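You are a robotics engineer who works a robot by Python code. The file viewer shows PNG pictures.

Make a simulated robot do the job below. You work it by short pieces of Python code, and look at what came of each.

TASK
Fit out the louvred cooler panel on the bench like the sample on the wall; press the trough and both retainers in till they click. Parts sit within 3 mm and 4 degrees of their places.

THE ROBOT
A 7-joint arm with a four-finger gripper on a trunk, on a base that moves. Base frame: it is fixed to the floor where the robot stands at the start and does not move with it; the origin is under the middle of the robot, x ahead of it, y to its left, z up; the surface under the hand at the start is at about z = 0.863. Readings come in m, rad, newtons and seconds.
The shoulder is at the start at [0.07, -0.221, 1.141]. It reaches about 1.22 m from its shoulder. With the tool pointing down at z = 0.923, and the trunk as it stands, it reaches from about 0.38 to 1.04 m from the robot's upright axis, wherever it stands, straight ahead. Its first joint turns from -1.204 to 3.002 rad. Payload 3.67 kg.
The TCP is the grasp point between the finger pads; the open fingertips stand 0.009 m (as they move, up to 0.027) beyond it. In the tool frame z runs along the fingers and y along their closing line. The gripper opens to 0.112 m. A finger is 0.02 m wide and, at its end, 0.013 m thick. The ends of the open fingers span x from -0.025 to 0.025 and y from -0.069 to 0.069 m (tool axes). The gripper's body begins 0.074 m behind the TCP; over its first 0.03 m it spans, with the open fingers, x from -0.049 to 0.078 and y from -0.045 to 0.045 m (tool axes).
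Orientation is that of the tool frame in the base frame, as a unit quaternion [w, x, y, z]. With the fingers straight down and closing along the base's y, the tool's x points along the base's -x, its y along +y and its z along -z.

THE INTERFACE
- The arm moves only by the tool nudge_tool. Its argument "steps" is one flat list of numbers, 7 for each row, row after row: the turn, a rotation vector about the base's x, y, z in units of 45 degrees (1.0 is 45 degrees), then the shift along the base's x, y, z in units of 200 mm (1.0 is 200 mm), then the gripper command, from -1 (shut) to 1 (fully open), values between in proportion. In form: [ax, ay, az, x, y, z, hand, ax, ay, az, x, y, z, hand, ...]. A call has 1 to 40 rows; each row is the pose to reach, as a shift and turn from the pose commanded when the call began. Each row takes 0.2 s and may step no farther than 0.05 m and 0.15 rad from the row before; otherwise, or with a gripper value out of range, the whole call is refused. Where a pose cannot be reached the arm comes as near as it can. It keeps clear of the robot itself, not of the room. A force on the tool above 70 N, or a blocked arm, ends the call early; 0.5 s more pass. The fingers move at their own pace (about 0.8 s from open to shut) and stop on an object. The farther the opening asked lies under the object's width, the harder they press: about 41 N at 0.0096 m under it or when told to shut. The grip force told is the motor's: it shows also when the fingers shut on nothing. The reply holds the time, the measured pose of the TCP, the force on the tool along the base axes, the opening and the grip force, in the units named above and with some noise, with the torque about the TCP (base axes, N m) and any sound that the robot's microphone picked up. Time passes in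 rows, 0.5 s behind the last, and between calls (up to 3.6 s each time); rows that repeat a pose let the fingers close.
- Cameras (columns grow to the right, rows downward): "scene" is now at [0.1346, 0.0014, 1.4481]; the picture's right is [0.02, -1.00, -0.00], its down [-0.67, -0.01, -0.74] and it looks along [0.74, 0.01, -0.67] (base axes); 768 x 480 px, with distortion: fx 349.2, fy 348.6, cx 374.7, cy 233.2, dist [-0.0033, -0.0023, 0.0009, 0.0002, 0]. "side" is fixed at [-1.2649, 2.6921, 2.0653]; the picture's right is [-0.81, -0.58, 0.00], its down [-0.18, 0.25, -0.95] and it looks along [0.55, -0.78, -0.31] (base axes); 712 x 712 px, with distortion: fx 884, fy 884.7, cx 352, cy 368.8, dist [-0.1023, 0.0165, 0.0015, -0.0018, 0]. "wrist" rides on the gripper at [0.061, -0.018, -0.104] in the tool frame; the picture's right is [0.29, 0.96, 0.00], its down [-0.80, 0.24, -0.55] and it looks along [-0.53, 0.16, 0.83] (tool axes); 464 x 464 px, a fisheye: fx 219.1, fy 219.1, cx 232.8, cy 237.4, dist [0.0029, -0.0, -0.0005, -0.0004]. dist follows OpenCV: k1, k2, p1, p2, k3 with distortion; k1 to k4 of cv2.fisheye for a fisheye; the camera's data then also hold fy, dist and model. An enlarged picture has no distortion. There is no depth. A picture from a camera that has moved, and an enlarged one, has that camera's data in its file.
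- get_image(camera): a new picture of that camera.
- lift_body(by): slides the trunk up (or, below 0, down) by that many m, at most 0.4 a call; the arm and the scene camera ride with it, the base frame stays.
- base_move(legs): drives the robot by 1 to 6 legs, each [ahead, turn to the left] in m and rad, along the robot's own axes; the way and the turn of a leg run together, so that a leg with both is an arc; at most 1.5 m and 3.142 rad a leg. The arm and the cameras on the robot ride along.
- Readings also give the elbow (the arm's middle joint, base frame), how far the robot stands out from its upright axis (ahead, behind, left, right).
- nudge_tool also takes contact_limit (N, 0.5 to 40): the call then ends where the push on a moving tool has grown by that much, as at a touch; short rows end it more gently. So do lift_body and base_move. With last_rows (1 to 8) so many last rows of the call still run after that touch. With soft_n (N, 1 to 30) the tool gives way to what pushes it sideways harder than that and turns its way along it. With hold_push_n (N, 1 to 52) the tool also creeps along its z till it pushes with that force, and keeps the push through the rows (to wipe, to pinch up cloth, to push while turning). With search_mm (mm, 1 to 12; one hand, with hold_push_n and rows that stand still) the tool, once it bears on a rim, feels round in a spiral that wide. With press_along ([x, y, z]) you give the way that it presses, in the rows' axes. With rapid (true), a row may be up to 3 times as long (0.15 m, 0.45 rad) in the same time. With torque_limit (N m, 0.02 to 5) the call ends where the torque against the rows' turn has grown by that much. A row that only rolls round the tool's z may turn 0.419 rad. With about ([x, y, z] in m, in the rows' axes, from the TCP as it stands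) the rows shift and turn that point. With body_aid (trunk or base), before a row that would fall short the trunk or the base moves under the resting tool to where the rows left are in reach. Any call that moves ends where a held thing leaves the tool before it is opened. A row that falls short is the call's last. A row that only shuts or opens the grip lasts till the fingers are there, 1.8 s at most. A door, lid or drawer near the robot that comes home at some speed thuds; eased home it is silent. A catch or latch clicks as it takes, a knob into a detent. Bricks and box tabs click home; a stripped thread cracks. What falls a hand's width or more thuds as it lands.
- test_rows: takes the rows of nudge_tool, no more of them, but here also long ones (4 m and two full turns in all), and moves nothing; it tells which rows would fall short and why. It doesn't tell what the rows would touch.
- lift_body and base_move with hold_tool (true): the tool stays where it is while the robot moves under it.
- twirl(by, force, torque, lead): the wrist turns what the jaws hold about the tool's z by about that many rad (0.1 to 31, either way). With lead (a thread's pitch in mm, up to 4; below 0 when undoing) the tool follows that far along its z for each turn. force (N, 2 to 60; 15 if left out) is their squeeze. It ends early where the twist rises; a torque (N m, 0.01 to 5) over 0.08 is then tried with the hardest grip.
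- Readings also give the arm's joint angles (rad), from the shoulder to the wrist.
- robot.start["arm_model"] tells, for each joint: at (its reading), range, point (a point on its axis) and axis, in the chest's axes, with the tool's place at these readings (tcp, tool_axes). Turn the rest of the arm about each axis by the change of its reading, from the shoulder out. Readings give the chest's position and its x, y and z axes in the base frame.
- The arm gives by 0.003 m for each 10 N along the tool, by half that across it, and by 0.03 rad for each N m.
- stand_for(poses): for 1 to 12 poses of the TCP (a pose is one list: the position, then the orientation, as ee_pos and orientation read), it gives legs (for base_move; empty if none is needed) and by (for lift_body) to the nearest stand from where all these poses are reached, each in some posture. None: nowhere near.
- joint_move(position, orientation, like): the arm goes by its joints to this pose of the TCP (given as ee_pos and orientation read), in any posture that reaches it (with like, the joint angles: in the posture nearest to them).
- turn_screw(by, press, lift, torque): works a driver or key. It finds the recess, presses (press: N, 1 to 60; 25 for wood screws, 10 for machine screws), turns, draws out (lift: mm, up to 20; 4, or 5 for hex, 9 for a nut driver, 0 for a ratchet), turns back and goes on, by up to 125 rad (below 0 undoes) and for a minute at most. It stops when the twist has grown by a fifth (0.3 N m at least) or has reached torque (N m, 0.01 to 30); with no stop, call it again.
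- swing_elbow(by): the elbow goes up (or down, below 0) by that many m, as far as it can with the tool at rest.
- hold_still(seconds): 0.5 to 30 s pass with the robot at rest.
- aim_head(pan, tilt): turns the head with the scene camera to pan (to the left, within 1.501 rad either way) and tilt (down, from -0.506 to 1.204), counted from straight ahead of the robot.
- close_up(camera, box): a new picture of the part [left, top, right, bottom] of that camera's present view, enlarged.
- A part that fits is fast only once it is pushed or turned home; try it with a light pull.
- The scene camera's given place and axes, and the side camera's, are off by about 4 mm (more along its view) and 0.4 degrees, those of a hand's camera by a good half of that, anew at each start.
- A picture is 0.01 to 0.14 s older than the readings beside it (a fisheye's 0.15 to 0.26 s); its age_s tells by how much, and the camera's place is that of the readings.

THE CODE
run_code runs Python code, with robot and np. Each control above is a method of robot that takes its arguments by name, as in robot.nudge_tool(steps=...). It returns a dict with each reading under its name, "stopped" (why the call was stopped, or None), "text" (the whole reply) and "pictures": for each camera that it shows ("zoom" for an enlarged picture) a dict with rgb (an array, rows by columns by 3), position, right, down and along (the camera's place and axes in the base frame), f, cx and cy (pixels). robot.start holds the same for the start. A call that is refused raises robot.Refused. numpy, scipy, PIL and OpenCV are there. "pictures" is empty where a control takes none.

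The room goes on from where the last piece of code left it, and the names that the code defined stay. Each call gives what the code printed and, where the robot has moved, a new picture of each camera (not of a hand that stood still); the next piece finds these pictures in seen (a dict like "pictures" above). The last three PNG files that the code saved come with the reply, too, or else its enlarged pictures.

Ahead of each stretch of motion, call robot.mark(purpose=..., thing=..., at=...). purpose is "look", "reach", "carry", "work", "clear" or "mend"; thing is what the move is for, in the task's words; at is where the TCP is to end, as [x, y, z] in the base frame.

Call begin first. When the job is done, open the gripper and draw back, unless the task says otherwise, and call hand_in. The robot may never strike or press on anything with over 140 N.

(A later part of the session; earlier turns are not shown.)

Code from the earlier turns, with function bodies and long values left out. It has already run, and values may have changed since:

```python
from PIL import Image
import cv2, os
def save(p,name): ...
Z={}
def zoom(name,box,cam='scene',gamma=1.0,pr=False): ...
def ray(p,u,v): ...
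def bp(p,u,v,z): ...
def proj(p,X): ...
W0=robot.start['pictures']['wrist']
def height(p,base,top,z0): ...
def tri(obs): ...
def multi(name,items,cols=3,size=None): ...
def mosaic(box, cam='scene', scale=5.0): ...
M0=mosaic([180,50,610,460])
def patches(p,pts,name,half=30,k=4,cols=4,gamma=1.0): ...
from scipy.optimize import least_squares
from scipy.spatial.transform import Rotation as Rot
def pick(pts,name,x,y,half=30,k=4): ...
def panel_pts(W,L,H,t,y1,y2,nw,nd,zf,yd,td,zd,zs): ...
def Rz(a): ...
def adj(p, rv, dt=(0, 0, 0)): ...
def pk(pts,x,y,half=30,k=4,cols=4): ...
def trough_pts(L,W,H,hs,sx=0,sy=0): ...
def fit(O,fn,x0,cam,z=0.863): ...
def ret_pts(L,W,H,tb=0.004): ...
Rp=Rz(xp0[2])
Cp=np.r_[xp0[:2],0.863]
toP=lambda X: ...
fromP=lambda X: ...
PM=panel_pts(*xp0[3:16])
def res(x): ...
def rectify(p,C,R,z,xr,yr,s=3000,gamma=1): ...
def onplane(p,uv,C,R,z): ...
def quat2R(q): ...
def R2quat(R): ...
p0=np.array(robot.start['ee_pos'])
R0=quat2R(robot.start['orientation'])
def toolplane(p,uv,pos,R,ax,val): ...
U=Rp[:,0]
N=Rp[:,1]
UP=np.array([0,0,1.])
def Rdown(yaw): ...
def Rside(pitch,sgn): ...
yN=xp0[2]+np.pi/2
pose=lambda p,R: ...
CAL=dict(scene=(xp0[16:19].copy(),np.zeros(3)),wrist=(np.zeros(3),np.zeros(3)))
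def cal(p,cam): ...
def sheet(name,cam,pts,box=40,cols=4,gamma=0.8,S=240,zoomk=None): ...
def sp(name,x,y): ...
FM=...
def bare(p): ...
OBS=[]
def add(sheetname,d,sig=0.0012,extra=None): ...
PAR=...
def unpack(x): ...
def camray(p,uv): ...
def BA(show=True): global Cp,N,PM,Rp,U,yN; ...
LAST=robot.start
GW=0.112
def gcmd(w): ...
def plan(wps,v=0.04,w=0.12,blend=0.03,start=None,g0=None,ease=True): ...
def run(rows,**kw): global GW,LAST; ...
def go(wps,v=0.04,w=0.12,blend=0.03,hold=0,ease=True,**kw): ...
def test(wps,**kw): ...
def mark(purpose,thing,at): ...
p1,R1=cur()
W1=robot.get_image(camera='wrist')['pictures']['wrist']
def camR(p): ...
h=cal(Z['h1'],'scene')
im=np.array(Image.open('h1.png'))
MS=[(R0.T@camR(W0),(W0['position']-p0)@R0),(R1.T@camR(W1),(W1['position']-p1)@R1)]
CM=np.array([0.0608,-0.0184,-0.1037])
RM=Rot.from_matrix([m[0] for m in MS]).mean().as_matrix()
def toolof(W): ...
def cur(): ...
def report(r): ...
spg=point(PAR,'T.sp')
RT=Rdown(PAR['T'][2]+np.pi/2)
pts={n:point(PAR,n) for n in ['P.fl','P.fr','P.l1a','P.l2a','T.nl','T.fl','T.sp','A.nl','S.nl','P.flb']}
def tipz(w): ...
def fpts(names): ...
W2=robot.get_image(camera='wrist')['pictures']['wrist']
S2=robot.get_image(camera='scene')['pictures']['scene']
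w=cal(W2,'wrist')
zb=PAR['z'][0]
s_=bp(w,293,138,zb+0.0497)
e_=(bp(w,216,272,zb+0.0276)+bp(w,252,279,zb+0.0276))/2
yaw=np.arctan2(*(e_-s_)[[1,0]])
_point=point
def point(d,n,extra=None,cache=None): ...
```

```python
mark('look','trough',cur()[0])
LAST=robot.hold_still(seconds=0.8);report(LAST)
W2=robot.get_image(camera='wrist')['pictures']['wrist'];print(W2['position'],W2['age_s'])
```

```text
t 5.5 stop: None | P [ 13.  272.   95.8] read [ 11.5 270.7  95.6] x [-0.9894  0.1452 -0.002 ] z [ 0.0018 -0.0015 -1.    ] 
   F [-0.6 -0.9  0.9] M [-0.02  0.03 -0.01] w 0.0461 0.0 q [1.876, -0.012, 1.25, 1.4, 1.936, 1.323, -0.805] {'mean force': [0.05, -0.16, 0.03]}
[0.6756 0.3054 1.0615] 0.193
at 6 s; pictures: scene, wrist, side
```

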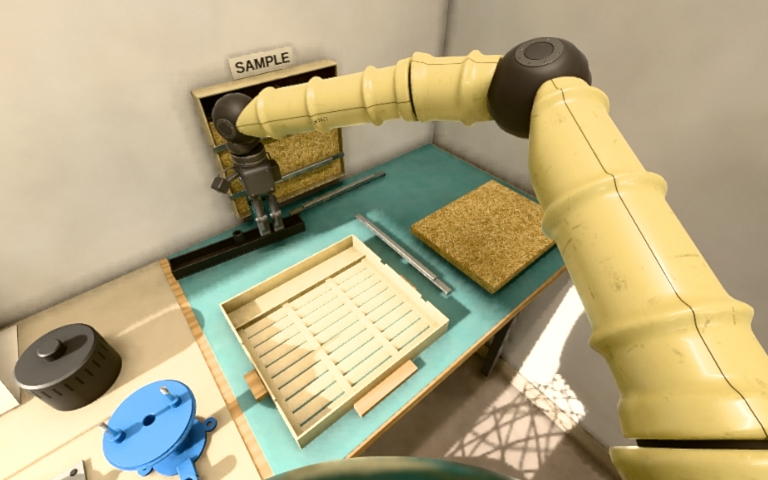

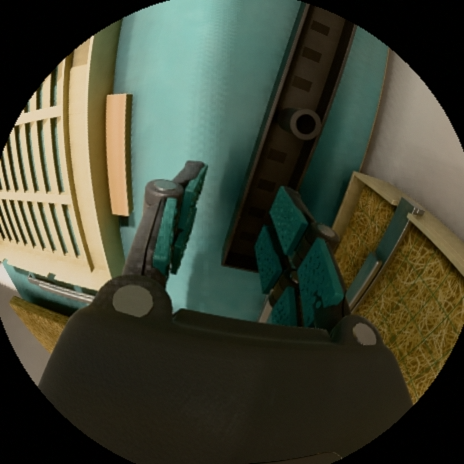

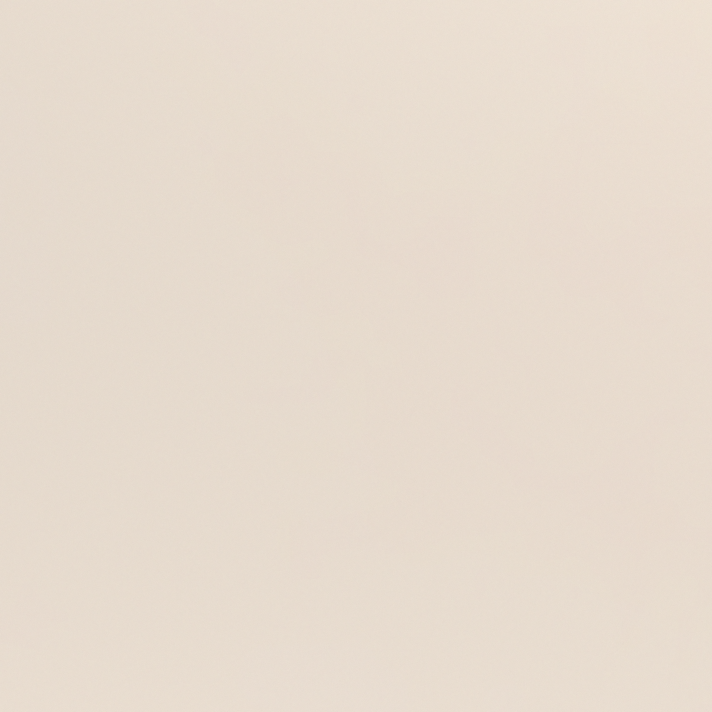

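```python
add('c3',{'V.nl':(68,130),'V.fl':(311,131),'V.nr':(560,129),'V.fr':(803,131),'V.sp':(76,371),'V.nlb':(106,197),'V.nrb':(572,195)},0.0004)
BA()
AM=robot.start['arm_model']
def FK(q,chest=None,allp=False):
    R=np.eye(3);t=np.zeros(3);pts=[]
    for i in range(7):
        a=np.array(AM['axis'][i]);a/=np.linalg.norm(a);p=np.array(AM['point'][i]);pts.append(R@p+t)
        Ri=Rot.from_rotvec(a*(q[i]-AM['at'][i])).as_matrix()
        t=R@(p-Ri@p)+t;R=R@Ri
    c=np.array(LAST['chest position']) if chest is None else chest
    if allp: return np.array(pts)+c
    return R@np.array(AM['tcp'])+t+c,R@np.array(AM['tool_axes']).T
for q,rd,W in [(robot.start['joint angles'],p0,W0),([2.042,0.044,1.356,1.67,2.033,1.354,-0.599],p1,W1),(LAST['joint angles'],LAST['ee_pos'],W2)]:
    print('FK',FK(q)[0],FK(q)[1][:,2],'read',rd,'cam',toolof(W)[0],toolof(W)[1][:,2])
sheet('c3','scene',{n:point(PAR,n) for n in ['V.nl','V.fl','V.nr','V.fr','V.sp']}|fpts(['a1','a4','b1']),box=16,gamma=0.7)
sheet('c4','wrist',{n:point(PAR,n) for n in ['V.nr','V.fr','V.sp','S.nl','S.l2a','P.n1a','P.n2a','P.divn']},box=36,gamma=0.7)
```

```text
sr [-5.7 -3.3  4.9] +- [0.8 1.7 1.5]
st [-8.7  5.1  0.5] +- [0.9 1.  1. ]
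wr [1.1 0.4 1.5] +- [1.  1.3 1.9]
wt [-0.6 -0.7  0.6] +- [0.5 0.6 1.1]
z [862.1] +- [1.4]
P [ 505.6   98.9 -876.9] +- [0.3 0.2 2.1]
Pd [310.5 294.2  42.    2.5  36.9 -84.6  15.5   8.1   7.3  97.    2.6  16.5   6.8] +- [0.5 0.5 0.3 0.1 0.2 0.2 0.2 0.3 0.6 0.3 0.5 0.5 0.6]
T [  721.7   261.1 -1025.2] +- [0.7 0.5 2.2]
Td [302.7  42.8  27.6  49.6] +- [0.5 0.3 0.3 0.4]
A [ 929.4  122.7 -880.3] +- [0.9 1.  2.6]
B [  703.4   -30.  -2451.6] +- [0.5 0.7 2.4]
Rd [318.   13.5  10.6   3.3] +- [0.6 0.3 0.3 0.4]
S [ 897.8  256.4 1051.2 -877.7] +- [1.1 0.9 1.3 2.5]
F [ 0.4 -0.3 -0. ] +- [0.5 1.  1. ]
V [ 710.9  334.9 -998.1] +- [0.9 0.6 2.6]
rms 0.776882538834786 [(63, 'P.nl', 'wrist', array([2.4, 0.9])), (66, 'P.fl', 'wrist', array([ 0.7, -2.8])), (90, 'P.l1b', 'wrist', array([2.5, 0.4]))]
FK [0.331  0.2898 1.1726] [-0.0001 -0.002  -1.    ] read [0.3308 0.292  1.1722] cam [0.3313 0.2904 1.1724] [-0.0007  0.0001 -1.    ]
FK [0.5931 0.2607 1.063 ] [-0.0011  0.0007 -1.    ] read [0.5928 0.2608 1.0616] cam [0.5923 0.2603 1.0608] [-0.0032  0.0014 -1.    ]
FK [0.7211 0.262  0.9589] [ 0.0012 -0.0039 -1.    ] read [0.721, 0.2632, 0.9577] cam [0.723  0.2629 0.9579] [-0.     -0.0023 -1.    ]
at 6 s; pictures: c3.png, c4.png
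```

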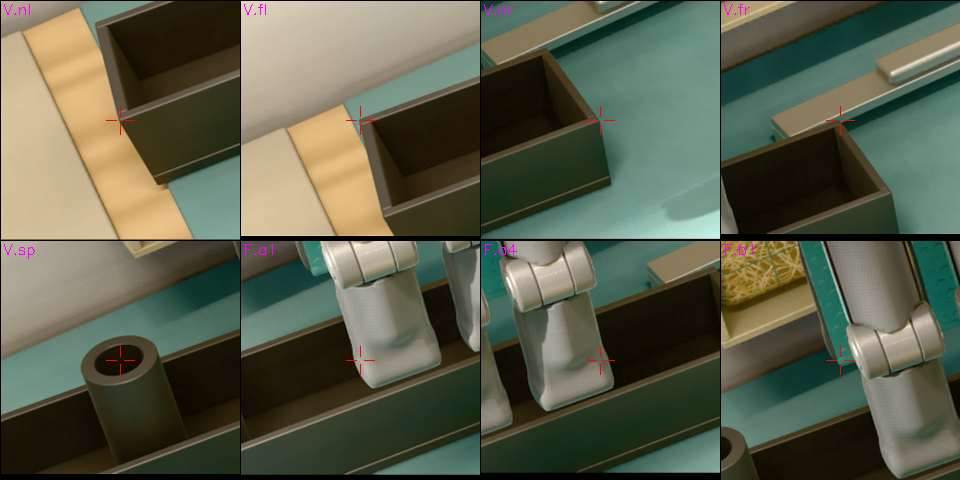

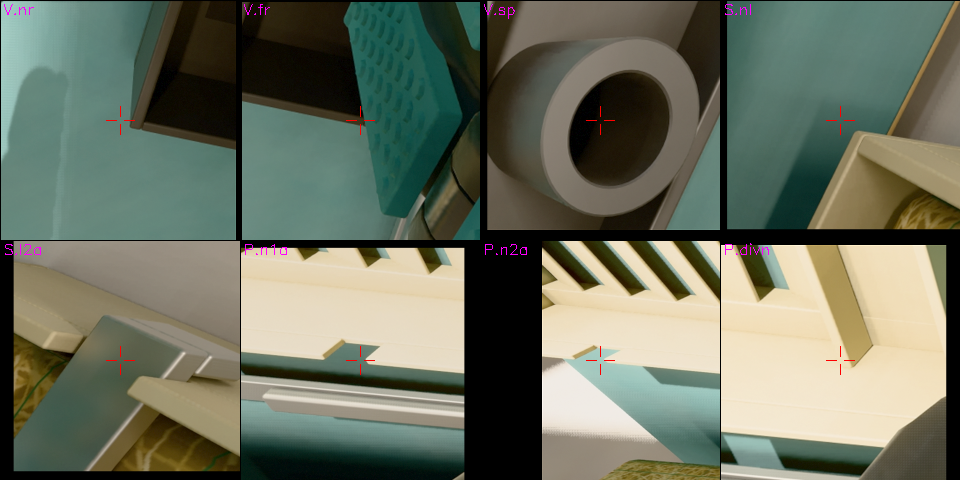

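```python
add('c4',{'V.nr':(139,129),'V.nrb':(130,126),'V.sp':(620,127.5),'S.nl':(857,131),'S.l2a':(126,392),'P.n1a':(365,364),'P.n1b':(323,360),'P.n2b':(573,360),'P.divn':(849,365)},0.0012)
OBS[:]=[(n,c,p,uv,(s*3 if ex is not None else s),ex) for n,c,p,uv,s,ex in OBS]
BA()
```

```text
sr [-4.7 -3.3  5.7] +- [0.8 1.3 1.2]
st [-8.3  4.8 -4.7] +- [0.7 1.3 1.3]
wr [-3.8  3.   3.2] +- [1.  1.3 1.6]
wt [ 0.3 -2.5 -1.2] +- [0.5 0.9 1.4]
z [861.4] +- [1.7]
P [ 505.9   99.4 -877.4] +- [0.3 0.3 1.7]
Pd [313.4 296.7  41.9   2.4  37.3 -85.2  15.7   8.1   7.2  97.9   2.6  16.3   6.5] +- [0.5 0.5 0.3 0.1 0.1 0.2 0.2 0.3 0.6 0.3 0.5 0.4 0.6]
T [  723.7   262.7 -1024.2] +- [0.6 0.6 2. ]
Td [305.6  43.1  27.9  49.9] +- [0.5 0.3 0.3 0.4]
A [ 933.7  123.2 -880.7] +- [0.9 0.9 2.3]
B [  705.2   -30.7 -2453.1] +- [0.5 0.6 2. ]
Rd [320.9  13.6  10.7   3.3] +- [0.6 0.3 0.3 0.4]
S [ 902.   257.9 1052.  -879.2] +- [0.9 0.9 1.6 2.4]
F [ 1.1 -0.4  0. ] +- [0.9 1.  1. ]
V [ 713.6  337.6 -996.6] +- [0.7 0.7 2.3]
rms 4.2486502895255365 [(5, 'P.nrb', 'scene', array([ 0.2, -2.8])), (60, 'S.l2b', 'scene', array([-0.5, -2.6])), (66, 'P.fl', 'wrist', array([ 1.2, -2.4])), (86, 'P.fli', 'wrist', array([4. , 0.3])), (91, 'P.l2a', 'wrist', array([-2.4,  2. ])), (92, 'P.l2b', 'wrist', array([-3.4,  2.6])), (103, 'S.nl', 'wrist', array([2.7, 0.7])), (111, 'V.nr', 'wrist', array([-9.1, -3. ])), (112, 'V.nrb', 'wrist', array([  3.2, -61.4])), (113, 'V.sp', 'wrist', array([-5.4,  4.2])), (114, 'S.nl', 'wrist', array([-5.4,  0.2])), (115, 'S.l2a', 'wrist', array([  0.8, -13.7]))]
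at 6 s; pictures: none, as the robot has not moved
```

```python
del OBS[111:]
add('c4',{'V.nr':(130,126),'V.nrb':(134,58),'V.sp':(620,127.5),'S.nl':(857,131),'S.l2a':(142,375),'P.n1a':(365,364),'P.n1b':(323,360),'P.n2b':(573,360),'P.divn':(849,365)},0.0012)
BA()
print(Z['g1']['position'],M0['position'])
print(np.array([m[1] for m in MS]))
```

```text
sr [-4.9 -7.   2.6] +- [0.8 1.2 1.2]
st [-6.7  3.8 -4.9] +- [0.7 1.3 1.3]
wr [-3.6  6.1 -0.2] +- [0.9 1.3 1.5]
wt [-0.7 -2.8 -2.6] +- [0.5 0.9 1.5]
z [862.8] +- [1.7]
P [ 505.6   99.6 -872.7] +- [0.3 0.3 1.6]
Pd [313.1 296.5  41.8   2.4  37.3 -85.1  15.7   8.2   7.2  97.8   2.7  16.3   6.5] +- [0.5 0.5 0.3 0.1 0.1 0.2 0.2 0.3 0.6 0.3 0.5 0.4 0.6]
T [  722.2   263.8 -1019.8] +- [0.6 0.6 2. ]
Td [305.1  43.   28.   50. ] +- [0.5 0.3 0.3 0.4]
A [ 932.7  125.5 -876.2] +- [0.8 0.8 2.3]
B [  705.3   -29.4 -2448.3] +- [0.5 0.6 1.9]
Rd [320.5  13.6  10.8   3.4] +- [0.5 0.3 0.3 0.4]
S [ 900.9  260.  1053.  -876.2] +- [0.9 0.8 1.7 2.4]
F [ 1.4 -0.3  0. ] +- [0.9 1.  1. ]
V [ 711.8  338.6 -993.1] +- [0.7 0.6 2.1]
rms 1.0621896136450995 [(5, 'P.nrb', 'scene', array([ 0.4, -2.8])), (60, 'S.l2b', 'scene', array([-0.9, -3.2])), (65, 'P.nr', 'wrist', array([-2.4,  1.2])), (66, 'P.fl', 'wrist', array([ 1.2, -2.5])), (86, 'P.fli', 'wrist', array([4.3, 0.1])), (91, 'P.l2a', 'wrist', array([-2.5,  1.9])), (92, 'P.l2b', 'wrist', array([-3.6,  2.6])), (103, 'S.nl', 'wrist', array([4.2, 0.6])), (113, 'V.sp', 'wrist', array([-2.5,  1.1])), (115, 'S.l2a', 'wrist', array([-2.3, -1.7]))]
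[0.1346 0.0014 1.4481] [0.1346 0.0014 1.4481]
[[ 0.0602 -0.02   -0.1039]
 [ 0.0607 -0.0191 -0.1029]
 [ 0.0592 -0.0168 -0.1041]
 [ 0.0594 -0.0168 -0.1039]]
at 6 s; pictures: none, as the robot has not moved
```

```python
p2,R2=np.array(LAST['ee_pos']),quat2R(LAST['orientation'])
POSES=[(W0,p0,R0),(W1,p1,R1),(W2,p2,R2)]
OBS_cam=list(OBS)
def recam(p,pos,R):
    q=dict(p);C=R@RM;q['position']=pos+R@CM;q['right'],q['down'],q['along']=C.T;return q
for mode in ('read pos+rot','read pos, cam rot'):
    new=[]
    for n,c,p,uv,s,ex in OBS_cam:
        if c=='wrist':
            W,pp,RR=min(POSES,key=lambda a:np.linalg.norm(a[0]['position']-p['position']))
            if mode!='read pos+rot': RR=toolof(W)[1]
            p=recam(p,pp,RR)
        new.append((n,c,p,uv,s,(p0,R0) if ex is not None else None))
    OBS[:]=new; print(mode); BA()
OBS[:]=OBS_cam
```

```text
read pos+rot
sr [-5.5 -7.8  1.3] +- [0.7 1.1 1.1]
st [-6.8  3.5 -2. ] +- [0.6 1.2 1.2]
wr [-0.1  2.8 -3. ] +- [0.8 1.1 1.4]
wt [-2.  -1.6 -2.2] +- [0.5 0.8 1.3]
z [864.8] +- [1.6]
P [ 504.6   99.4 -871.3] +- [0.3 0.3 1.5]
Pd [310.7 294.4  42.    2.4  36.9 -84.6  15.6   8.1   7.4  97.1   2.6  16.5   6.7] +- [0.4 0.4 0.3 0.1 0.1 0.2 0.2 0.3 0.5 0.3 0.5 0.4 0.6]
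T [  719.8   262.9 -1019. ] +- [0.6 0.5 1.8]
Td [302.7  42.8  27.7  49.7] +- [0.5 0.3 0.3 0.3]
A [ 928.7  125.7 -874.6] +- [0.8 0.7 2.1]
B [  703.3   -28.4 -2446.2] +- [0.5 0.5 1.8]
Rd [318.2  13.5  10.6   3.3] +- [0.5 0.3 0.3 0.4]
S [ 896.4  259.3 1054.1 -872.8] +- [0.8 0.7 1.5 2.2]
F [ 0.7 -0.2  0. ] +- [0.8 1.  1. ]
V [ 708.7  336.8 -993.1] +- [0.6 0.5 2. ]
rms 0.7593423534192212 [(66, 'P.fl', 'wrist', array([ 1. , -2.4])), (86, 'P.fli', 'wrist', array([ 2.5, -0.4])), (90, 'P.l1b', 'wrist', array([2.5, 0. ]))]
read pos, cam rot
sr [-5.6 -8.4  0.7] +- [0.7 1.1 1.1]
st [-6.5  3.3 -2.4] +- [0.6 1.2 1.2]
wr [ 0.1  3.4 -4.2] +- [0.8 1.1 1.5]
wt [-2.4 -1.7 -2.8] +- [0.5 0.8 1.4]
z [865.3] +- [1.6]
P [ 504.3   99.4 -870.4] +- [0.3 0.3 1.5]
Pd [310.6 294.3  42.    2.4  36.9 -84.6  15.6   8.1   7.3  97.    2.6  16.5   6.7] +- [0.4 0.4 0.3 0.1 0.1 0.2 0.2 0.3 0.5 0.3 0.5 0.4 0.6]
T [  719.2   263.  -1018.3] +- [0.6 0.5 1.8]
Td [302.7  42.8  27.7  49.7] +- [0.4 0.3 0.3 0.3]
A [ 928.1  126.  -873.8] +- [0.8 0.7 2.2]
B [  702.9   -28.2 -2445.4] +- [0.5 0.5 1.8]
Rd [318.1  13.5  10.6   3.3] +- [0.5 0.3 0.3 0.4]
S [ 895.8  259.5 1054.5 -871.9] +- [0.8 0.7 1.6 2.2]
F [ 0.8 -0.1 -0. ] +- [0.8 1.  1. ]
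V [ 708.   336.9 -992.3] +- [0.6 0.5 2. ]
rms 0.7649221103592325 [(90, 'P.l1b', 'wrist', array([2.4, 0.3]))]
at 6 s; pictures: none, as the robot has not moved
```

```python
import inspect
def cur(): return np.array(LAST['ee_pos']),quat2R(LAST['orientation'])
def cal(p,cam):
    if cam=='wrist': p=recam(p,*cur())
    return adj(p,*CAL[cam])
# observations now carry a pose index; each hand pose has a small error of its own
new=[]
for n,c,p,uv,s,ex in OBS_cam:
    p=dict(p)
    if c=='wrist':
        i=int(np.argmin([np.linalg.norm(a[0]['position']-p['position']) for a in POSES]))
        p=recam(p,*POSES[i][1:]);p['pose']='e%d'%i
    new.append((n,c,p,uv,s/2 if ex is not None else s,(p0,R0) if ex is not None else None))
OBS[:]=new
for i in range(3): PAR['e%d'%i]=np.zeros(6)
def add(sheetname,d,sig=0.0012,extra=None):
    for n,xy in d.items():
        cam,p,uv=sp(sheetname,*xy)
        if cam=='wrist':
            p=recam(p,*cur());p['pose']='e%.1f'%LAST['time_s'];PAR.setdefault(p['pose'],np.zeros(6))
        OBS.append((n,cam,p,uv,sig,extra))
ZPRI=[0.863,0.002]
def BA(show=True):
    global Rp,Cp,PM,U,N,yN
    pre=[]
    for n,cam,p,uv,sig,ex in OBS:
        r=camray(p,uv);e1=np.cross([0,1,0],r);e1/=np.linalg.norm(e1);e2=np.cross(r,e1)
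        pre.append((n,cam,camR(p),np.array(p['position']),np.stack([e1,e2]),sig,ex,p.get('pose') if ex is None else None))
    def res(x):
        d=unpack(x);out=[];cache={}
        RR=dict(scene=(Rot.from_rotvec(d['sr']).as_matrix(),d['st']),wrist=(Rot.from_rotvec(d['wr']).as_matrix(),d['wt']))
        es=[n for n in d if n[0]=='e']
        for n in es: RR[n]=(Rot.from_rotvec(d['wr']+d[n][:3]).as_matrix(),d['wt']+d[n][3:])
        for n,cam,C,o,E,sig,ex,ps in pre:
            X=point(d,n,ex,cache);R,t=RR[ps or cam]
            v=((X-o)@C-t)@R; out.append(E@v/np.linalg.norm(v)/sig)
        return np.r_[np.concatenate(out),d['sr']/0.007,d['st']/[0.004,0.004,0.007],d['wr']/0.004,d['wt']/[0.0023,0.0023,0.004],(d['z']-ZPRI[0])/ZPRI[1],d['F']/0.001,np.concatenate([d[n]/([0.0015]*3+[0.0006]*3) for n in es])]
    x0=np.concatenate(list(PAR.values()))
    r=least_squares(res,x0,loss='soft_l1',f_scale=2.0,x_scale=0.001)
    d=unpack(r.x); sd=unpack(np.sqrt(np.diag(np.linalg.pinv(r.jac.T@r.jac))))
    for n in PAR: PAR[n]=d[n].copy()
    CAL['scene']=(d['sr'],d['st']);CAL['wrist']=(d['wr'],d['wt'])
    Rp=Rz(d['P'][2]);Cp=np.r_[d['P'][:2],d['z']];PM=panel_pts(*d['Pd']);U=Rp[:,0];N=Rp[:,1];yN=d['P'][2]+np.pi/2
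    if show:
        for n in PAR: print(n,np.round(d[n]*1000,1),'+-',np.round(sd[n]*1000,1))
        e=r.fun[:2*len(OBS)].reshape(-1,2)
        print('rms',e.std(),[(i,OBS[i][0],OBS[i][1],np.round(e[i],1)) for i in range(len(e)) if np.abs(e[i]).max()>2.3])
BA()
def report(r):
    W=robot.get_image(camera='wrist')['pictures']['wrist'];p,R=toolof(W)
    R=quat2R(r['orientation']);MS.append((R.T@camR(W),(W['position']-np.array(r['ee_pos']))@R))
    print('t',r['time_s'],'stop:',r['stopped'],'| P',np.round(toP(r['ee_pos'])*1000,1),'cam',np.round(toP(p)*1000,1),'x',R[:,0]@Rp,'z',R[:,2]@Rp,'\n   F',np.round(np.array(r['force'])@Rp,1),'M',np.round(np.array(r['torque'])@Rp,2),'w',r['gripper_width'],r['grasp_force'],'q',r['joint angles'],{a:b for a,b in r.items() if a not in robot.start and a!='pictures' and 'joints allow' not in a})
spg=point(PAR,'V.sp');RT=Rdown(PAR['V'][2]+np.pi/2);print(toP(spg),toP(point(PAR,'S.nl')))
mark('reach','trough',spg+[0,0,0.0095])
r=go([(spg+[0,0,0.04],RT,0.042),(spg+[0,0,0.0095],RT,0.04)],v=0.022,blend=0.008)
zoom('wz',[170,140,320,290],cam='wrist',gamma=0.6); zoom('sz',[205,195,285,260],gamma=0.6)
```

```text
sr [-5.5 -4.8  3.3] +- [0.7 1.8 1.7]
st [-7.7  4.1 -1.4] +- [1.3 1.1 1.3]
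wr [-0.5 -0.1 -0.7] +- [1.3 1.7 2.2]
wt [-0.8 -1.1  0.2] +- [0.6 0.7 1.1]
z [862.7] +- [1.2]
P [ 505.7   98.9 -874.7] +- [0.6 0.6 2.4]
Pd [311.3 294.9  42.2   2.5  37.  -84.8  15.6   8.1   7.5  97.3   2.5  16.7   6.8] +- [0.7 0.6 0.3 0.1 0.2 0.2 0.2 0.3 0.5 0.3 0.5 0.4 0.6]
T [  722.    261.9 -1022.2] +- [0.9 0.7 2.6]
Td [303.4  42.9  27.8  49.8] +- [0.7 0.3 0.3 0.4]
A [ 930.8  123.7 -877.9] +- [1.3 1.1 2.8]
B [  704.5   -29.9 -2449.8] +- [1.  0.9 2.6]
Rd [318.9  13.5  10.6   3.3] +- [0.7 0.3 0.3 0.4]
S [ 898.8  257.8 1052.4 -875.2] +- [1.2 1.  1.2 2.8]
F [ 0.5 -0.4 -0. ] +- [0.6 0.9 1. ]
V [ 711.   336.  -996.4] +- [0.9 0.7 2.7]
e0 [ 0.7 -0.7 -0.8 -0.2 -0.2  0. ] +- [1.2 1.2 1.2 0.5 0.5 0.5]
e1 [ 0.1  0.6  0.3  0.1 -0.  -0.5] +- [1.2 1.2 1.1 0.5 0.4 0.4]
e2 [-0.6 -0.   0.3 -0.1 -0.   0.4] +- [1.3 1.2 1.1 0.5 0.4 0.5]
rms 0.7242034188835884 [(88, 'P.nr', 'wrist', array([-1.1, -2.3])), (90, 'P.l1b', 'wrist', array([2.6, 0.2]))]
[-0.0503  0.3095  0.0498] [-0.0255  0.3613  0.0423]
t 7.4 stop: None | P [-50.2 310.4  59.3] cam [-51.2 310.1  61. ] x [-0.9929  0.1194 -0.0008] z [ 0.0011  0.0026 -1.    ] 
   F [ 0.  -0.1  0.3] M [-0.02  0.03 -0.02] w 0.0398 0.0 q [1.829, -0.154, 1.236, 1.269, 1.934, 1.304, -0.815] {}
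at 7 s; pictures: scene, wrist, side, wz.png, sz.png
```

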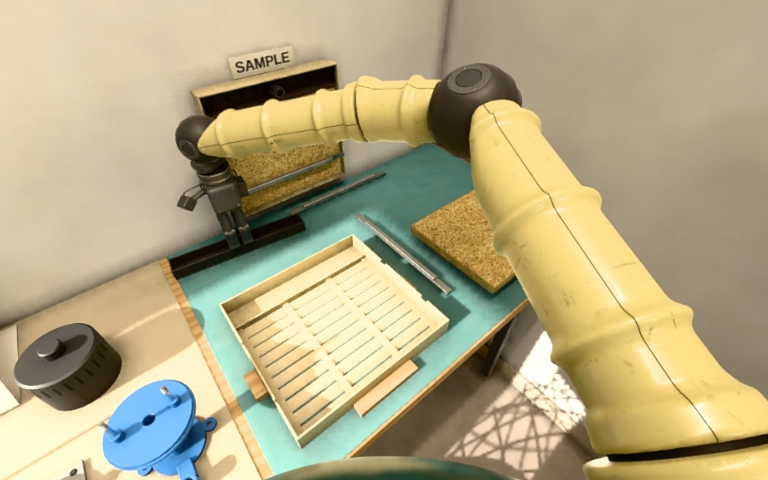

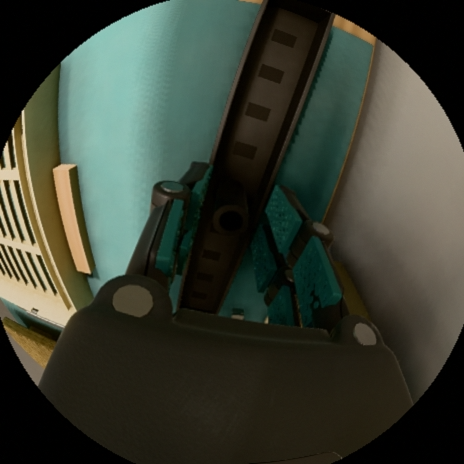

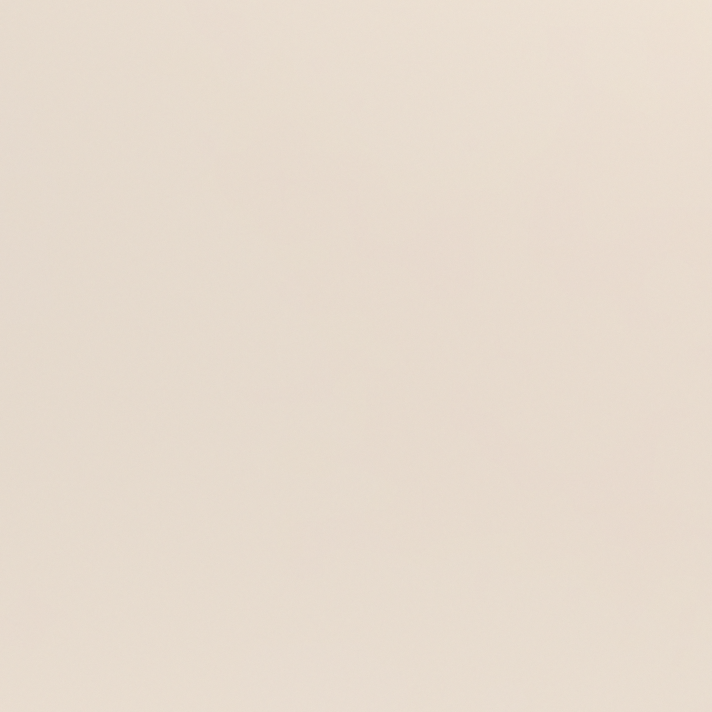

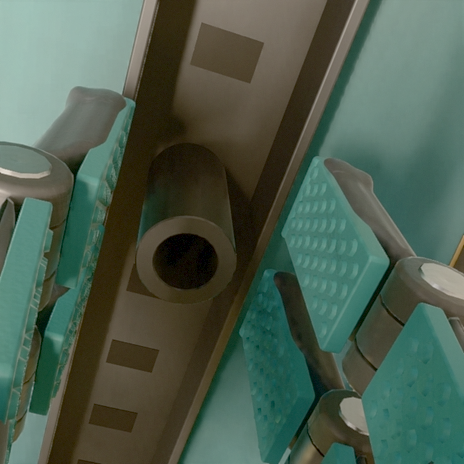

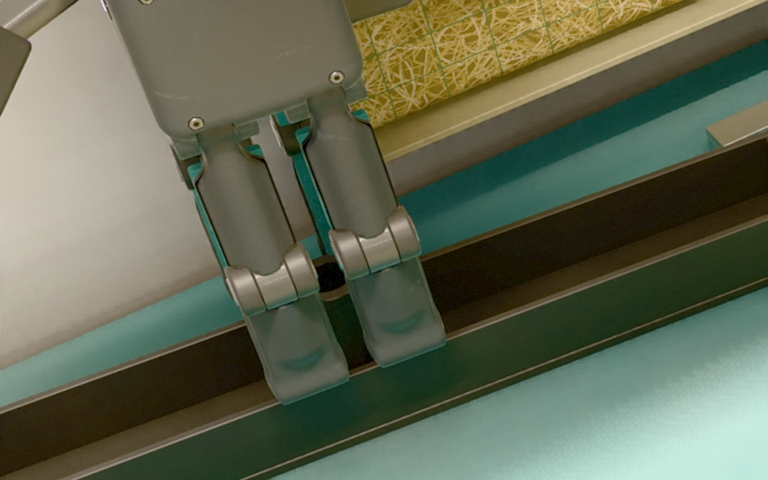

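```python
p,R=cur();w=cal(Z['wz'],'wrist')
s_=(bp(w,186,259,PAR['z'][0]+0.0498)-p)@R;print('stub in tool',s_*1000)
for uv in [(136,101),(317,156),(281,234),(265,269),(238,332)]: print(toolplane(w,uv,p,R,2,tipz(0.04))*1000)
for uv in [(137,259),(236,259),(186,215),(186,303)]: print((bp(w,*uv,PAR['z'][0]+0.0498)-p)@R*1000)
if np.abs(s_[:2]).max()<0.002:
    r=run(np.array([[0,0,0,0,0,0,-1.]]))
    zoom('wz',[170,140,320,290],cam='wrist',gamma=0.6); zoom('sz',[160,195,320,290],gamma=0.6)
```

```text
stub in tool [ 0.6378 -2.2648  9.5236]
[ 24.7175 -20.5706  26.8156]
[24.7438 20.709  26.8156]
[ 4.4675 20.1807 26.8156]
[-5.7137 19.9517 26.8156]
[-25.9489  19.9517  26.8156]
[ -2.3782 -12.2536   9.499 ]
[3.7161 7.9301 9.5488]
[10.4544 -5.1884  9.5078]
[-10.1348   0.9435   9.541 ]
at 7 s; pictures: none, as the robot has not moved
```

```python
d=R@np.array([0.001,-0.0022,0])/0.2
r=run(np.array([[0,0,0,*d,gcmd(0.03)],[0,0,0,*d,-1.]]))
zoom('wz',[170,140,320,290],cam='wrist',gamma=0.6); zoom('sz',[160,195,320,290],gamma=0.6)
```

```text
t 8.1 stop: None | P [-52.8 308.4  60. ] cam [-50.3 309.5  59.8] x [-0.9928  0.1194 -0.0018] z [ 0.0019  0.0007 -1.    ] 
   F [ 0.7 -0.7  0. ] M [-0.02  0.01  0.02] w 0.0179 41.0 q [1.831, -0.154, 1.237, 1.272, 1.936, 1.304, -0.813] {}
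at 8 s; pictures: scene, wrist, side, wz.png, sz.png
```

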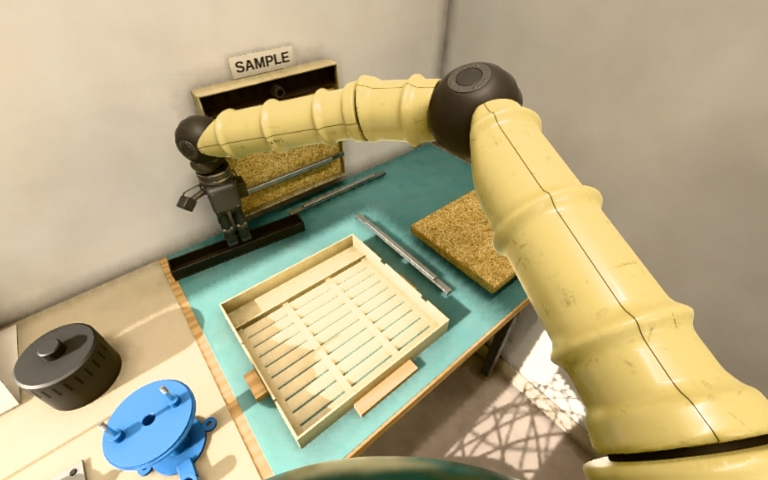

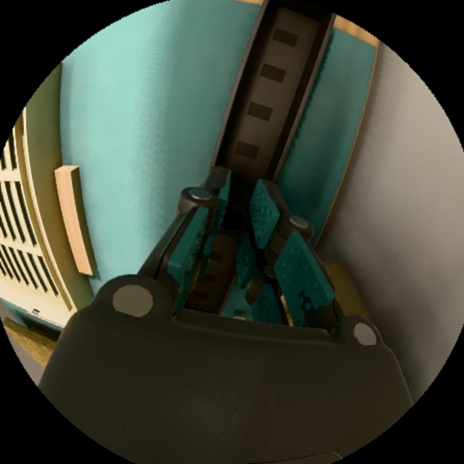

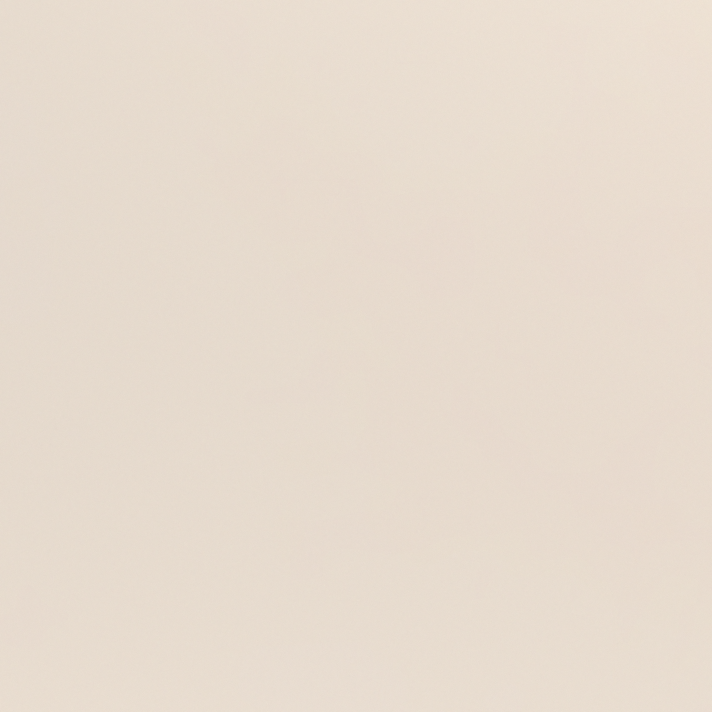

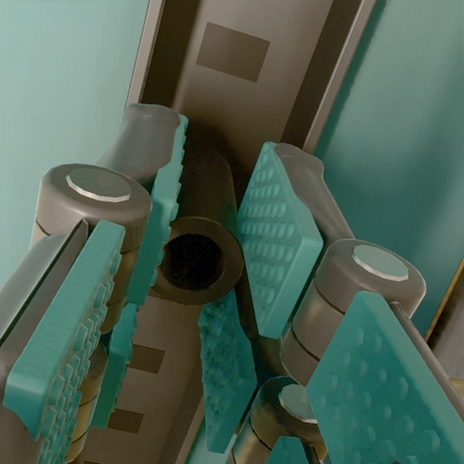

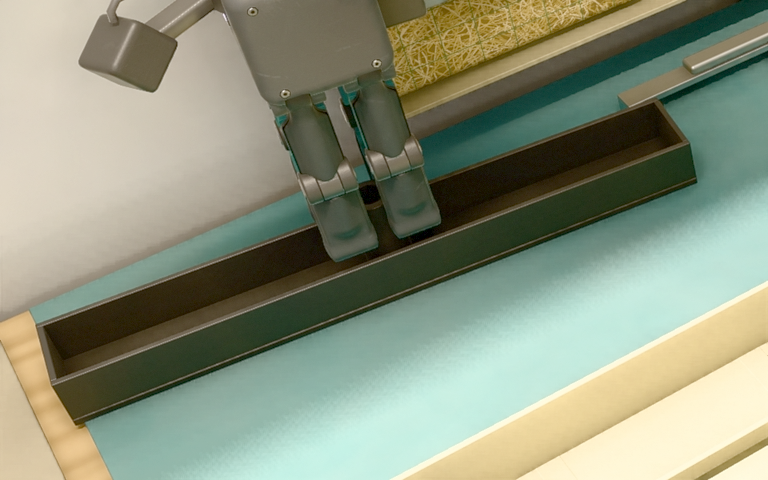

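```python
EST=dict(p=fromP([-0.0519,0.3085,0.0598]),R=cur()[1],vp=0.0004**2,vr=0.001**2)
def cur(): return EST['p'].copy(),EST['R'].copy()
def update(r,row=None,free=True):
    W=robot.get_image(camera='wrist')['pictures']['wrist'];pc,Rc=toolof(W)
    pr,Rr=np.array(r['ee_pos']),quat2R(r['orientation'])
    pm=0.75*pr+0.25*pc;Rm=Rot.from_matrix([Rr,Rc]).mean().as_matrix();vp,vr=0.00052**2,0.001**2
    if row is not None:
        dp=np.array(row[3:6])*0.2;dr=np.array(row[:3])*np.pi/4
        EST['p']=EST['p']+dp;EST['R']=Rot.from_rotvec(dr).as_matrix()@EST['R']
        EST['vp']+=0.0002**2+(0.004*np.linalg.norm(dp))**2+(0.001*np.linalg.norm(dr))**2;EST['vr']+=0.0005**2+(0.01*np.linalg.norm(dp))**2+(0.005*np.linalg.norm(dr))**2
    if not free or r['stopped'] or np.linalg.norm(pm-EST['p'])>0.003: EST['vp']=EST['vr']=1.
    K=EST['vp']/(EST['vp']+vp);EST['p']=EST['p']+K*(pm-EST['p']);EST['vp']*=1-K
    K=EST['vr']/(EST['vr']+vr);EST['R']=Rot.from_rotvec(K*Rot.from_matrix(Rm@EST['R'].T).as_rotvec()).as_matrix()@EST['R'];EST['vr']*=1-K
    R=EST['R']
    print('t',r['time_s'],'stop:',r['stopped'],'| est',np.round(toP(EST['p'])*1000,1),'read',np.round(toP(pr)*1000,1),'cam',np.round(toP(pc)*1000,1),'x',R[:,0]@Rp,'z',R[:,2]@Rp,'\n   F',np.round(np.array(r['force'])@Rp,1),'M',np.round(np.array(r['torque'])@Rp,2),'w',r['gripper_width'],r['grasp_force'],'q',r['joint angles'],{a:b for a,b in r.items() if a not in robot.start and a!='pictures' and 'joints allow' not in a})
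def run(rows,free=True,**kw):
    global LAST,GW
    r=robot.nudge_tool(steps=[float(a) for a in np.ravel(rows)],**kw);LAST=r;GW=(rows[-1][6]+1)*0.056
    update(r,rows[-1],free and not ({'soft_n','hold_push_n','about'}&set(kw)));return r
p,R=cur();RP=Rdown(yN)
Pd=dict(zip('W,L,H,t,y1,y2,nw,nd,zf,yd,td,zd,zs'.split(','),PAR['Pd']))
ybay=(Pd['yd']+Pd['td']+Pd['L']/2-Pd['t'])/2
mark('carry','trough',fromP([0,ybay,0.0598+Pd['zf']]))
r=go([(p+UP*0.03-N*0.008,R,0),(fromP([-0.035,0.255,0.123]),Rdown(yN-0.08),0),(fromP([-0.003,ybay+0.012,0.123]),RP,0),(fromP([0,ybay,0.1065]),RP,0)],v=0.028,blend=0.012)
zoom('wz',[170,0,380,200],cam='wrist',gamma=0.7); zoom('sz',[205,215,375,330],gamma=0.7)
```

```text
t 10.7 stop: None | est [  0.8 121.  106.4] read [  0.9 120.2 106.3] cam [  1.2 121.8 106.6] x [-1.      0.0041  0.0039] z [-0.0039  0.0033 -1.    ] 
   F [ 0.2  0.4 -1.5] M [ 0.04 -0.02  0.02] w 0.0179 39.9 q [1.963, 0.187, 1.26, 1.847, 1.894, 1.251, -0.716] {}
at 11 s; pictures: scene, wrist, side, wz.png, sz.png
```

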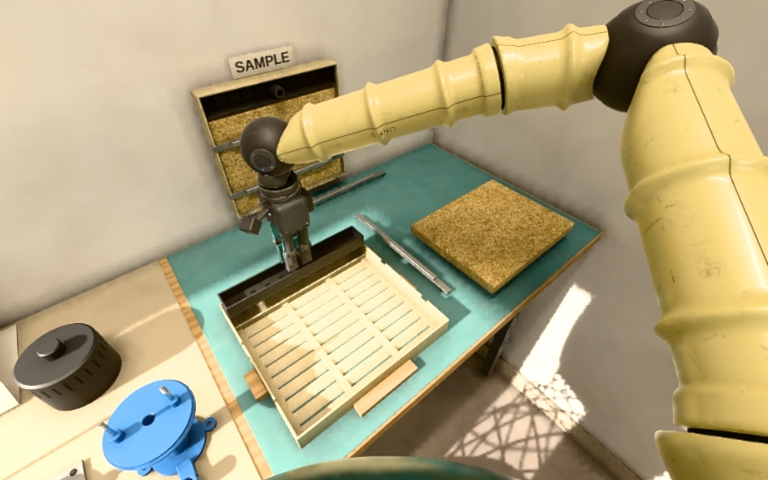

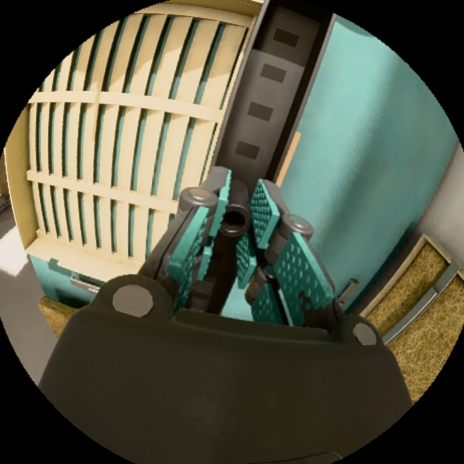

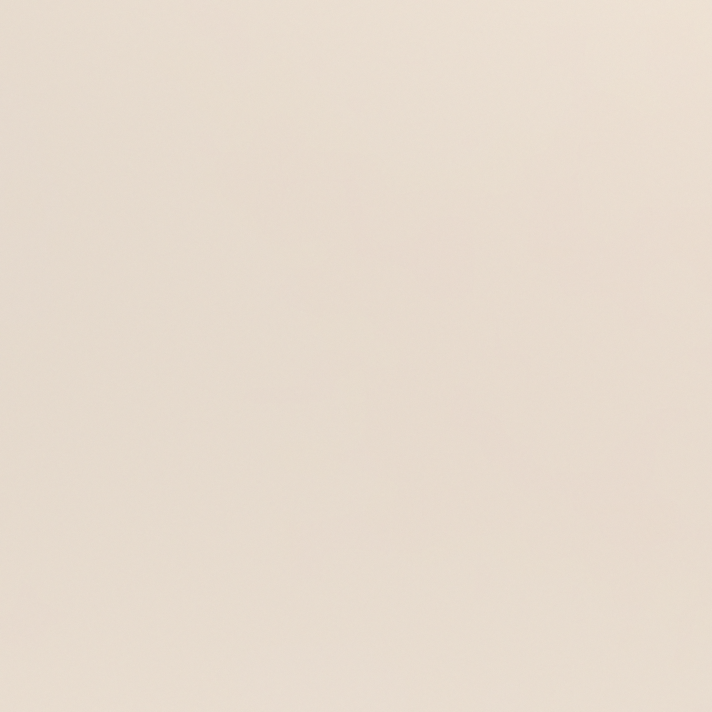

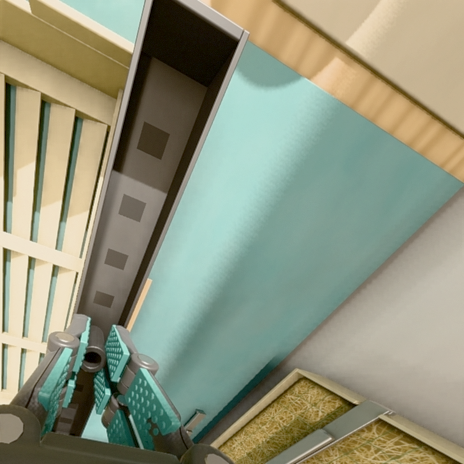

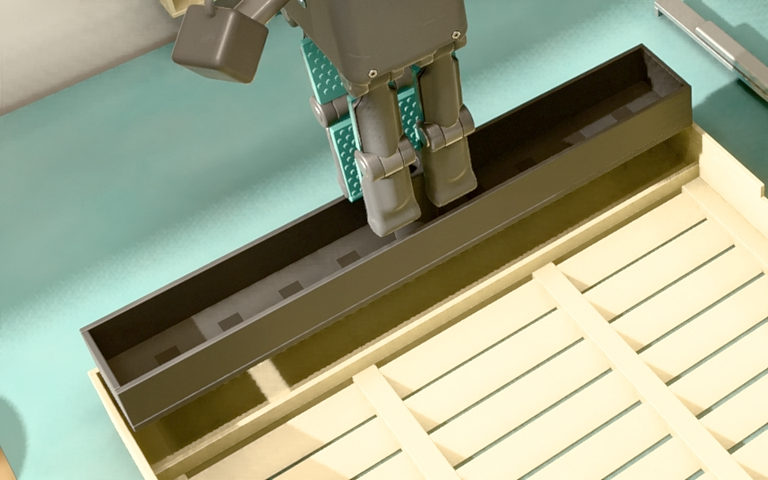

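```python
_point2=point
HELD={}
def point(d,n,extra=None,cache=None):
    o,q=n.split('.')
    if o in HELD:
        if cache is None: cache={}
        if o not in cache: cache[o]=(HELD[o](d),Rz(d['P'][2])@Rot.from_rotvec(d[o][3:]).as_matrix(),Rz(d['P'][2])@d[o][:3]+np.r_[d['P'][:2],d['z']])
        M,R,C=cache[o];return R@np.array(M[q])+C
    return _point2(d,n,extra,cache)
HELD['H1']=lambda d:trough_pts(*d['Td']);PAR['H1']=np.array([0.0008,0.121,0.0466,0,0,0])
sheet('c5','scene',{n:point(PAR,n) for n in ['H1.nl','H1.fl','H1.nr','H1.fr','H1.nlb','H1.nrb','P.fl','P.n1a']},box=10,gamma=0.7)
sheet('c6','wrist',{n:point(PAR,n) for n in ['H1.fl','H1.nl','H1.sp','P.nr','P.n2a','S.nl','P.l1a','A.nl']},box=24,gamma=0.7)
```

```text
at 11 s; pictures: c5.png, c6.png
```

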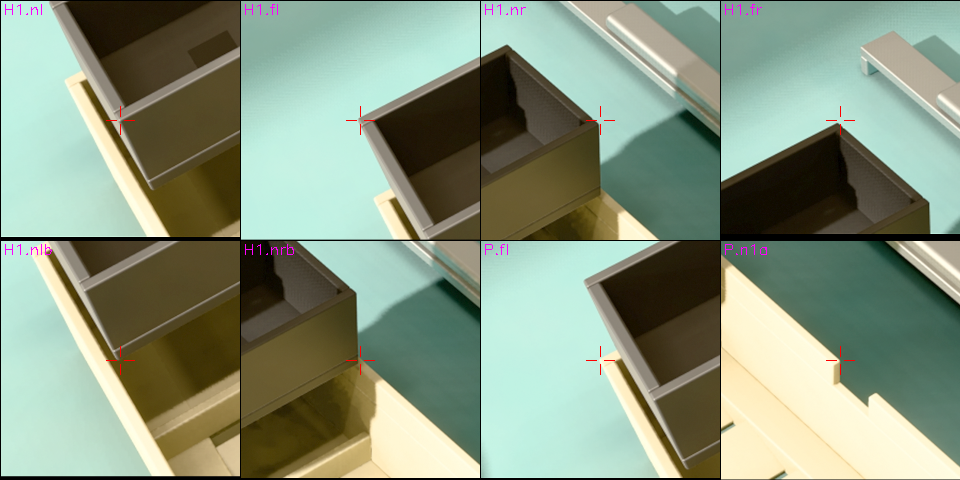

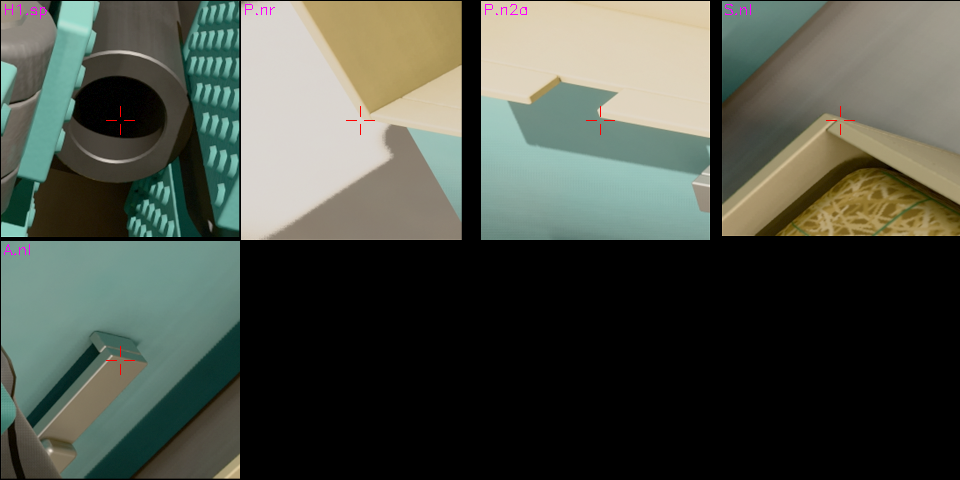

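```python
add('c5',{'H1.nl':(117,119),'H1.fl':(359,120),'H1.nr':(599,123),'H1.fr':(838,123),'H1.nlb':(117,359),'H1.nrb':(358,363),'P.fl':(600,361),'P.n1a':(839,362)},0.0003)
add('c6',{'H1.sp':(115,116),'P.nr':(365,117),'P.n2a':(599,115),'P.n2b':(529,103),'S.nl':(825,113),'A.nl':(112,353),'A.fl':(148,364)},0.001)
BA()
def overlay(name,cam,segs,box,gamma=0.7,k=2,col=(255,0,0)):
    p=zoom(name,box,cam=cam,gamma=gamma);q=cal(p,cam)
    if cam=='wrist':
        e=PAR.get('e%.1f'%LAST['time_s'],np.zeros(6));q=adj(q,e[:3],e[3:])
    im=cv2.resize(np.array(Image.open(name+'.png')),None,fx=k,fy=k,interpolation=cv2.INTER_CUBIC)
    for s in segs:
        a,b=s[:2];n=max(2,int(np.linalg.norm(a-b)/0.003));X=np.linspace(a,b,n)
        ok=(X-q['position'])@q['along']>0.01
        for u,v in (proj(q,X[ok])+0.5)*k-0.5:
            if abs(u)<5000 and abs(v)<5000: cv2.circle(im,(int(round(u)),int(round(v))),1,s[2] if len(s)>2 else col,-1)
    Image.fromarray(im).save(name+'.png');return q
pt=lambda n:point(PAR,n)
Pd=dict(zip('W,L,H,t,y1,y2,nw,nd,zf,yd,td,zd,zs'.split(','),PAR['Pd']));ai=Pd['W']/2-Pd['t']
segs=[(pt('H1.nl'),pt('H1.nr')),(pt('H1.fl'),pt('H1.fr')),(pt('H1.nl'),pt('H1.fl'))]+[(fromP([-ai,y,Pd['zd']]),fromP([ai,y,Pd['zd']]),(0,0,255)) for y in (Pd['yd'],Pd['yd']+Pd['td'])]+[(pt('P.l1a'),pt('P.fl'),(0,0,255))]
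q=overlay('wz','wrist',segs,[215,0,345,130])
```

```text
sr [-5.7 -4.3  3.7] +- [0.7 1.8 1.6]
st [-7.5  4.1 -2.2] +- [1.2 1.  1.3]
wr [-1.4  0.1  0.1] +- [1.3 1.6 2.1]
wt [-0.7 -1.  -0.1] +- [0.6 0.6 1.1]
z [862.2] +- [1.2]
P [ 505.7   98.6 -875.3] +- [0.6 0.6 2.3]
Pd [311.8 295.3  42.2   2.4  37.  -84.9  15.6   8.    7.4  97.4   2.5  16.7   6.8] +- [0.7 0.6 0.3 0.1 0.2 0.2 0.2 0.3 0.5 0.3 0.5 0.4 0.6]
T [  722.4   261.7 -1022.8] +- [0.9 0.7 2.5]
Td [303.9  42.9  27.7  50. ] +- [0.7 0.2 0.2 0.3]
A [ 931.3  123.2 -878.4] +- [1.3 1.1 2.7]
B [  704.7   -30.6 -2450.3] +- [0.9 0.9 2.6]
Rd [319.4  13.6  10.6   3.3] +- [0.7 0.3 0.3 0.4]
S [ 899.2  257.3 1052.2 -875.9] +- [1.2 1.  1.2 2.7]
F [ 0.6 -0.4  0. ] +- [0.6 0.9 1. ]
V [ 711.3  335.9 -996.9] +- [0.9 0.7 2.6]
e0 [ 1.4 -1.  -0.9 -0.3 -0.5  0. ] +- [1.3 1.2 1.1 0.5 0.6 0.5]
e1 [ 0.7  0.2  0.1 -0.  -0.1 -0.2] +- [1.2 1.1 1.  0.4 0.4 0.4]
e2 [-0.5 -0.2  0.2 -0.2 -0.1  1. ] +- [1.3 1.2 1.  0.5 0.4 0.5]
H1 [  0.4 121.2  46.5  -5.7   7.2   2.1] +- [0.2 0.6 0.5 7.1 3.1 2.7]
e10.7 [-1.7  1.   0.6  0.6  0.4 -0.9] +- [1.5 1.2 1.  0.5 0.4 0.5]
rms 0.7437222787839379 [(90, 'P.l1b', 'wrist', array([2.6, 0.2]))]
at 11 s; pictures: wz.png
```

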